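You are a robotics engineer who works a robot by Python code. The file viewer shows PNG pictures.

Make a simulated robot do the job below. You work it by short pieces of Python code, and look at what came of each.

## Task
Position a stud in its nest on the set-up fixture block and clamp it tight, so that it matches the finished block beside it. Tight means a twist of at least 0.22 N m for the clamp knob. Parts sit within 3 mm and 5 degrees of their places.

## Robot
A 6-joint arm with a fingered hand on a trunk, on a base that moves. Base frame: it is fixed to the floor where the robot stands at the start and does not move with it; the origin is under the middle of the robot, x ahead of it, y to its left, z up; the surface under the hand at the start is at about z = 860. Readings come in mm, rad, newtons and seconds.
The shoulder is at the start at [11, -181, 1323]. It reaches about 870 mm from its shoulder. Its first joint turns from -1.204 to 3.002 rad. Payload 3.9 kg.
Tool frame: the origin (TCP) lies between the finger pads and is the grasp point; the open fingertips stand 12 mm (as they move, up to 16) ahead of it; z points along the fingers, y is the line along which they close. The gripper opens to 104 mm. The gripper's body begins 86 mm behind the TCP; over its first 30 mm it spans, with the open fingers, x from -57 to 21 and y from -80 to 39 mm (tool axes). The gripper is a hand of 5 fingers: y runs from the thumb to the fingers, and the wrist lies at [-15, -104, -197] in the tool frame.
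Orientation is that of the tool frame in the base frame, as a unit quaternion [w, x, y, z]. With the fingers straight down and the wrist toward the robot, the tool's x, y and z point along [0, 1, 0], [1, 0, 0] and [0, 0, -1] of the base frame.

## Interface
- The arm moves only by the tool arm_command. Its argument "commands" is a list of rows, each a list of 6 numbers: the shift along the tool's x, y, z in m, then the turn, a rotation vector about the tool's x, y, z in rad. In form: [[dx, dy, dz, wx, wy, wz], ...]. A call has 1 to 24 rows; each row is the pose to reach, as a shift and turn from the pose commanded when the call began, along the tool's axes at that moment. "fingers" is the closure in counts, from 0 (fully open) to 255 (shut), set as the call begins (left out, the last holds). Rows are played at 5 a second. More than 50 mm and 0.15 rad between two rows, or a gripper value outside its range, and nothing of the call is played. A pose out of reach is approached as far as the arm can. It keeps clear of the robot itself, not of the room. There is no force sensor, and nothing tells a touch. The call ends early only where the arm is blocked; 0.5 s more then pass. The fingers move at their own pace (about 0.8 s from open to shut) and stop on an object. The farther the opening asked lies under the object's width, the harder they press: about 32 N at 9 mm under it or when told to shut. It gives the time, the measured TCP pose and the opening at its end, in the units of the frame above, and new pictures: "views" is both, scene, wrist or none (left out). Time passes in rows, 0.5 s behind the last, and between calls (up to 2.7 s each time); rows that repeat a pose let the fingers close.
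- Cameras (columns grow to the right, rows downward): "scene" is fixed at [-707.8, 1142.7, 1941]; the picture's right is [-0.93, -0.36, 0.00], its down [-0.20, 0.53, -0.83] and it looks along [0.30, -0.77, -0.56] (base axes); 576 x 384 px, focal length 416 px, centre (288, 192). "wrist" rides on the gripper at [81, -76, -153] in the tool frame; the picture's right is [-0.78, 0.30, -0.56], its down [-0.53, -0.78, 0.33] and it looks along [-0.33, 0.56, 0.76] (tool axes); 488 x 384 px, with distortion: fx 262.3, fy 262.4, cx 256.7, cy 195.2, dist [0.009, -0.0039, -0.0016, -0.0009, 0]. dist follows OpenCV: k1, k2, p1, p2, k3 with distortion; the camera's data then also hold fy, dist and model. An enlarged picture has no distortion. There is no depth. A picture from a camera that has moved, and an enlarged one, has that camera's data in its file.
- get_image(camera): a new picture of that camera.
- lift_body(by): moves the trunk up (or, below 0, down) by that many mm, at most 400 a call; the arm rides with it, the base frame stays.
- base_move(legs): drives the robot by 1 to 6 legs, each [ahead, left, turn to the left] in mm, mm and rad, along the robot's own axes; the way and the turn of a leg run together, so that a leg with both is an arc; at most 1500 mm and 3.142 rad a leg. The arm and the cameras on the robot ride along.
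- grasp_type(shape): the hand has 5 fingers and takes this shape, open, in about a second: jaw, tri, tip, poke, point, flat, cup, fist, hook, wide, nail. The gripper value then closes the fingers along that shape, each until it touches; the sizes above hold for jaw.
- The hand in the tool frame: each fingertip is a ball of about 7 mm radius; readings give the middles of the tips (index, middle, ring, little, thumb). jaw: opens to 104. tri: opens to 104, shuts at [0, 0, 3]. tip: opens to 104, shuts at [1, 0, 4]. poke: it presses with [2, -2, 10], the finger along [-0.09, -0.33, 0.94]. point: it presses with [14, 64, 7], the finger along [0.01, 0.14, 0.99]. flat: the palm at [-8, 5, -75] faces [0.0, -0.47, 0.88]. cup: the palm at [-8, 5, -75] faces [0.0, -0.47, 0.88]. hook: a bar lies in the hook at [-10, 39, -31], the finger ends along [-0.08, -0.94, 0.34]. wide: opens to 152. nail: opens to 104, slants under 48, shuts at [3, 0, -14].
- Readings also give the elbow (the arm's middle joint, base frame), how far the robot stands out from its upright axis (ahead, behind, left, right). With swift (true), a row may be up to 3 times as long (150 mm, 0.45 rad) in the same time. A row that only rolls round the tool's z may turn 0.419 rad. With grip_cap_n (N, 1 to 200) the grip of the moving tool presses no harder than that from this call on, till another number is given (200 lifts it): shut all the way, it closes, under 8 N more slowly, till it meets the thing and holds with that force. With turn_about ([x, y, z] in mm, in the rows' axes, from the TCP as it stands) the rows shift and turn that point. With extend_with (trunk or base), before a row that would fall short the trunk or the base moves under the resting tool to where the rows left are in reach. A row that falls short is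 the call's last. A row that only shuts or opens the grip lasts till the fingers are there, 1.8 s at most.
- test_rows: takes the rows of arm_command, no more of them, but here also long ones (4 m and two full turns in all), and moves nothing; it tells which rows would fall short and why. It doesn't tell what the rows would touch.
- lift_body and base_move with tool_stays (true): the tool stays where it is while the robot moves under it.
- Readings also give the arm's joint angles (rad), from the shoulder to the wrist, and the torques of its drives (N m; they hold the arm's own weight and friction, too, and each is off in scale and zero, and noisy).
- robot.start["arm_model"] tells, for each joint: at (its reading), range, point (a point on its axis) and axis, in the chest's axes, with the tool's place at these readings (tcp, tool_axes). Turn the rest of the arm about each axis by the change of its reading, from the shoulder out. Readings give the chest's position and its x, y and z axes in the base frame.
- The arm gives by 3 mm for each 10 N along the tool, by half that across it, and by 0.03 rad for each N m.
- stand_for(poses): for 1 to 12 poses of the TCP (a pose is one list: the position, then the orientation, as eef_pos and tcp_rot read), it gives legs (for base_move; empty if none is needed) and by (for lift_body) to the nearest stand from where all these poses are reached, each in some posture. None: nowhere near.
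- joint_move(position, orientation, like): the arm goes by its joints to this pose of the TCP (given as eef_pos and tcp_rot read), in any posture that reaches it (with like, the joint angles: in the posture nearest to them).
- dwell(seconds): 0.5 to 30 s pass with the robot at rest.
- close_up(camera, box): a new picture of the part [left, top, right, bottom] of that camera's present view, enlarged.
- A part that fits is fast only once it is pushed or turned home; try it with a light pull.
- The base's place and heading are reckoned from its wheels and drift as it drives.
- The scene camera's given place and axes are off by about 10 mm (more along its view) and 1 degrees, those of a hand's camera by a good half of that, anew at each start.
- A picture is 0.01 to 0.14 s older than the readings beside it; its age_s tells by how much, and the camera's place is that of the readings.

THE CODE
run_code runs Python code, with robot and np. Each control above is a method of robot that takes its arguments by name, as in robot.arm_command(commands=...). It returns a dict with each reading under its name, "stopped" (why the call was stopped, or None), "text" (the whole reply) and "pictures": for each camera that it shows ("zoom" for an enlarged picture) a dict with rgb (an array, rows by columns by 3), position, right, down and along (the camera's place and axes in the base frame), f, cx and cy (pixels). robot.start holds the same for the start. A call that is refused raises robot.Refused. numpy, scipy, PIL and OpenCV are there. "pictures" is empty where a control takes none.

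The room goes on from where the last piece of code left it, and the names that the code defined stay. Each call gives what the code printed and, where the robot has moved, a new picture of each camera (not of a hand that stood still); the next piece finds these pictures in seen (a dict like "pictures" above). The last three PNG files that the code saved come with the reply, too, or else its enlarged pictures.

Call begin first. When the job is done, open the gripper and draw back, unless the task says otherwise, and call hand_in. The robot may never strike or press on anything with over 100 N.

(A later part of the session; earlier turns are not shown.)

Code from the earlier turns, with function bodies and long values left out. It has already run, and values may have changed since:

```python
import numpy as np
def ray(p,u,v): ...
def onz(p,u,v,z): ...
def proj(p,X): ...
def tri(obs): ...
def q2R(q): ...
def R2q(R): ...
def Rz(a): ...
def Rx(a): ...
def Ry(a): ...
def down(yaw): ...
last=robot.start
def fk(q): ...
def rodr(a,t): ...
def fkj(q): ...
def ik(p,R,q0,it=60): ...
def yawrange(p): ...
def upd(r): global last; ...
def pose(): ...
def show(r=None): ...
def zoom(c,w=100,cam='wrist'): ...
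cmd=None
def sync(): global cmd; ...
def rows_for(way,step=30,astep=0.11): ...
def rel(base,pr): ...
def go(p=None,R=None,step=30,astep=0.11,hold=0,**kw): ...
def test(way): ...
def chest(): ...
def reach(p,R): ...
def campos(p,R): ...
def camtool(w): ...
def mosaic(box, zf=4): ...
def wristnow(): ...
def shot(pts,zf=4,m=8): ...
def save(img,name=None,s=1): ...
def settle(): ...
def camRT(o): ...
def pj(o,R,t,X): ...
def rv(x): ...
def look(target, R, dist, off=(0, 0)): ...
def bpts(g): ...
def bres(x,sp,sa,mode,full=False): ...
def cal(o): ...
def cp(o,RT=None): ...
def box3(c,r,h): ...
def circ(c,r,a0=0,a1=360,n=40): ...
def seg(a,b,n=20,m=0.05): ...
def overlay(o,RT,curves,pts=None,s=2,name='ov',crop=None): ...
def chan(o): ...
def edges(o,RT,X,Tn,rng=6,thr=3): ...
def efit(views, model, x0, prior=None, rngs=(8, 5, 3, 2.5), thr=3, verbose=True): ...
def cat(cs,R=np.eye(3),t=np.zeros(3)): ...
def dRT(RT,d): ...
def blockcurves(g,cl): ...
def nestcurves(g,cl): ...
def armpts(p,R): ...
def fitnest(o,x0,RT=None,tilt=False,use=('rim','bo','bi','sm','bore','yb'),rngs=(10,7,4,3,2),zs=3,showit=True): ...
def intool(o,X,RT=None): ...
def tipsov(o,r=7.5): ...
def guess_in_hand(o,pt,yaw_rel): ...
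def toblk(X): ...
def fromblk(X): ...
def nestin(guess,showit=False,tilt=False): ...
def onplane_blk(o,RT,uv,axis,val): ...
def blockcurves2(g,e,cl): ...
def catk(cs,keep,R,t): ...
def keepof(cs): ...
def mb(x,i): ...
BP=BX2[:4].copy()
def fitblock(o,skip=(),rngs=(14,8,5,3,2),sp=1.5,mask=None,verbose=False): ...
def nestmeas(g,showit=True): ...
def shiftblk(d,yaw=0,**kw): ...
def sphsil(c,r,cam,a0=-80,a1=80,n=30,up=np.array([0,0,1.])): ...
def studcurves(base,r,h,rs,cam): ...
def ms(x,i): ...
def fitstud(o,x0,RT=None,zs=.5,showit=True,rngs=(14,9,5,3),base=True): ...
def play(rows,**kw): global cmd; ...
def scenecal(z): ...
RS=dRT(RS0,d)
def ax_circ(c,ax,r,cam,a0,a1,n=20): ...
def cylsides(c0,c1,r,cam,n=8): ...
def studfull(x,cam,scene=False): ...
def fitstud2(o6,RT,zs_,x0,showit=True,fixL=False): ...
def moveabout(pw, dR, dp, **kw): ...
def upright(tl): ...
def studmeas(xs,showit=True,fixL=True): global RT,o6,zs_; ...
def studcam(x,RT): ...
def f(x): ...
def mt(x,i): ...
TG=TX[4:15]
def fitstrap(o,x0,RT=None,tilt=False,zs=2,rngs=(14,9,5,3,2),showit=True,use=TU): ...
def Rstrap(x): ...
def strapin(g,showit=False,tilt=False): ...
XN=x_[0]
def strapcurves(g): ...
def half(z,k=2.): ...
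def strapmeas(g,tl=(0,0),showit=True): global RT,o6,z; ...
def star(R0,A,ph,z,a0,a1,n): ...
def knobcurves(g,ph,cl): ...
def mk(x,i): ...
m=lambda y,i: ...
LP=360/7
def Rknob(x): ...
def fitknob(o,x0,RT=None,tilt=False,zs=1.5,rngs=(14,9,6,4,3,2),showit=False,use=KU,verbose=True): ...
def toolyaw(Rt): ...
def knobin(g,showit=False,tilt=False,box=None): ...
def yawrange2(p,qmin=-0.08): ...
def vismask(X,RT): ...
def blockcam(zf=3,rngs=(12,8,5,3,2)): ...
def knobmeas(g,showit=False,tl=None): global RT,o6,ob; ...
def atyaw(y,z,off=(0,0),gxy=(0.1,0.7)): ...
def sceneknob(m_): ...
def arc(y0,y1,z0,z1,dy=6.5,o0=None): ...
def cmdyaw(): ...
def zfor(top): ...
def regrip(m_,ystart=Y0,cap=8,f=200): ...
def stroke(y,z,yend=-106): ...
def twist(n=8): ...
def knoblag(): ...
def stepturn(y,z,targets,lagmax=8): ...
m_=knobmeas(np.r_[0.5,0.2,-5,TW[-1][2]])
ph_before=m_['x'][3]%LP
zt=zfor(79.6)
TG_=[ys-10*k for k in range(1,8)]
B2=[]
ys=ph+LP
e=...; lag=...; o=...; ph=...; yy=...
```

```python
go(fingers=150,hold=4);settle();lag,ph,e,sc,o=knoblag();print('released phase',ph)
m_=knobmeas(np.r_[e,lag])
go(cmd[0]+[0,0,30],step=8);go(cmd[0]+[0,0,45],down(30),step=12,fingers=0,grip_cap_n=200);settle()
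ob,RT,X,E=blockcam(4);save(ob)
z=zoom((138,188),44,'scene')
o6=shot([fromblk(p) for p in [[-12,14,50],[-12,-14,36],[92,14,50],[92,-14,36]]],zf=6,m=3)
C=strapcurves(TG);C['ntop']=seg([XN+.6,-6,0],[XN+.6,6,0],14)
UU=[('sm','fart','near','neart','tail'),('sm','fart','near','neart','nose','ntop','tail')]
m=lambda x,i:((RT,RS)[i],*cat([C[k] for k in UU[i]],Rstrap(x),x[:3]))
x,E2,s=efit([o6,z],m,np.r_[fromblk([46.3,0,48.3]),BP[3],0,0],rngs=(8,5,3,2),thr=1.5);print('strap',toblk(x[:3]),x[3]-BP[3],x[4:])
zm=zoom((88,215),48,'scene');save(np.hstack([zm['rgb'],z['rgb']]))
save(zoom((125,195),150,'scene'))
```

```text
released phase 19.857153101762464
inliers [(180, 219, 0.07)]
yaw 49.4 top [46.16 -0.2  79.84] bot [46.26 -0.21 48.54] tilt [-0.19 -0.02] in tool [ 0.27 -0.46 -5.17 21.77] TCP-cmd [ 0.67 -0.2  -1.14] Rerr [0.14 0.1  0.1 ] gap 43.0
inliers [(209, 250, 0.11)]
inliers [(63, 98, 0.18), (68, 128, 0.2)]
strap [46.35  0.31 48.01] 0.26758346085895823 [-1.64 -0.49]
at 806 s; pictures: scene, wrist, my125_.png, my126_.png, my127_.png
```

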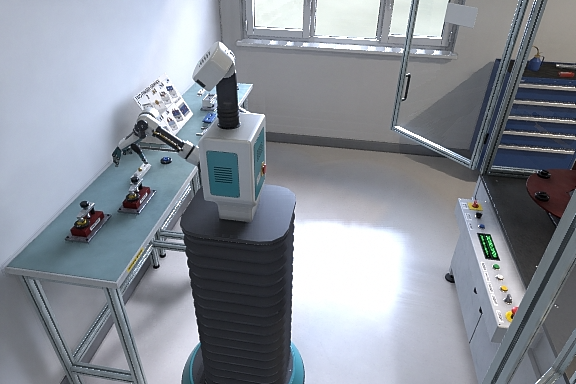

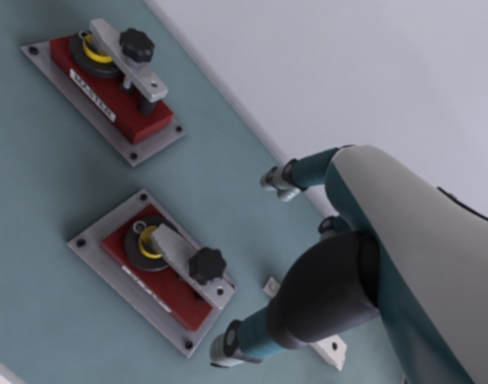

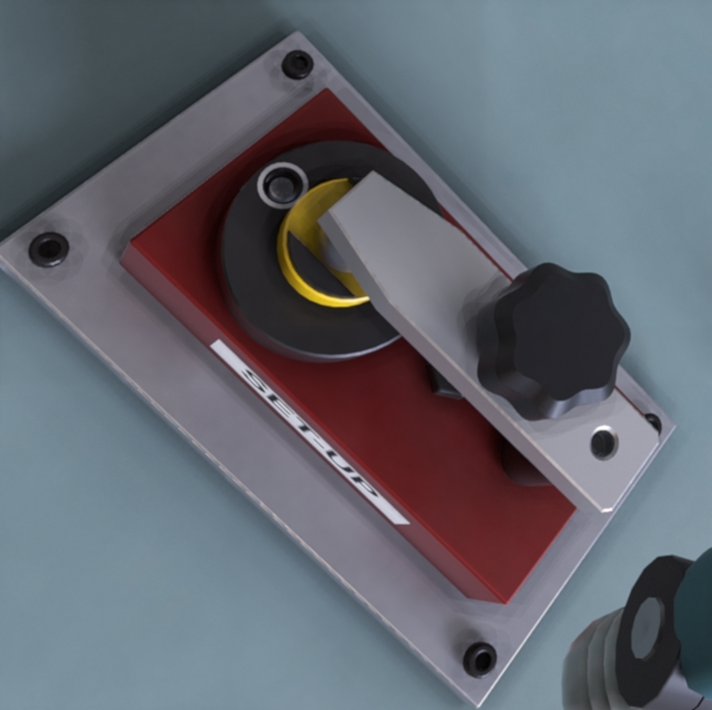

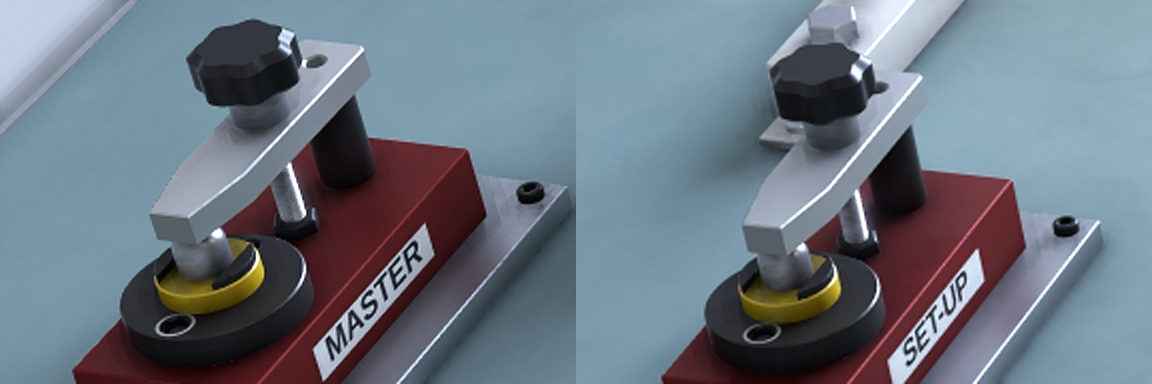

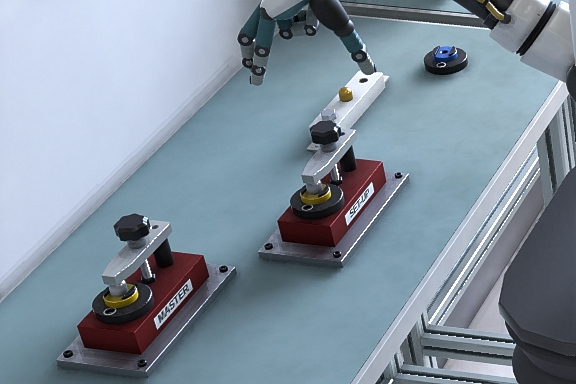

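```python
go([450,-70,1100],down(20),step=18);upd(robot.dwell(seconds=5));show()
ob,RT,X,E=blockcam(4);o6=shot(box3(fromblk([46.25,0,72]),20,10),zf=6,m=0)
x=fitknob(o6,np.r_[fromblk([46.3,0,79.7]),19.9],RT=RT);print('knob',toblk(x[:3]),x[3]%LP)
save(zoom((125,205),160,'scene'))
```

```text
{'clock': 812.2, 'eef_pos': [450.0, -70.9, 1099.9], 'tcp_rot': [0.001, 0.573, 0.82, -0.001], 'finger_gap': 98.4, 'joint angles': [0.494, 0.532, 0.0, 1.862, 0.606, -1.665, 0.045], 'robot x, y, heading': [-140.6, 169.2, 0.213], 'chest position': [-164.4, 154.7, 1347.3]}
inliers [(220, 305, 0.11)]
inliers [(148, 188, 0.09)]
knob [46.01 -0.04 80.04] 19.812130899112784
at 812 s; pictures: scene, wrist, my128_.png
```

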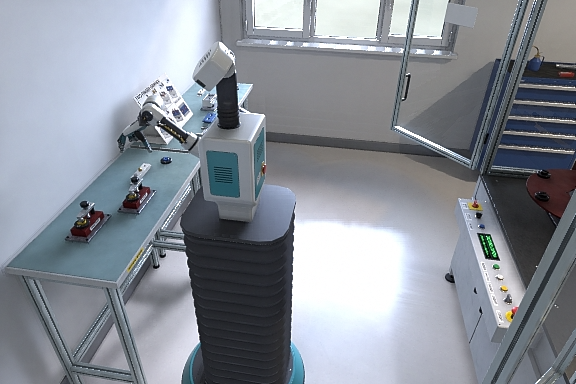

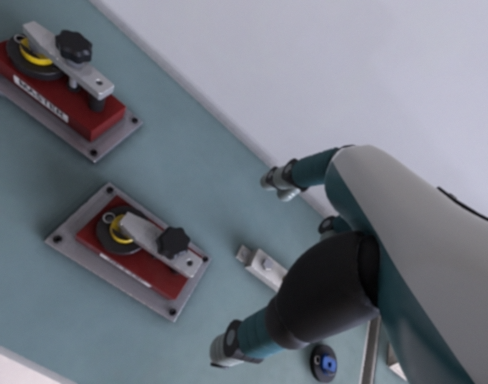

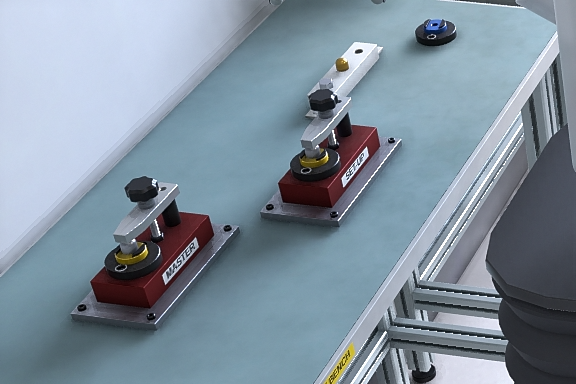

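Request:
hand_in()

```text
Handed in.
```

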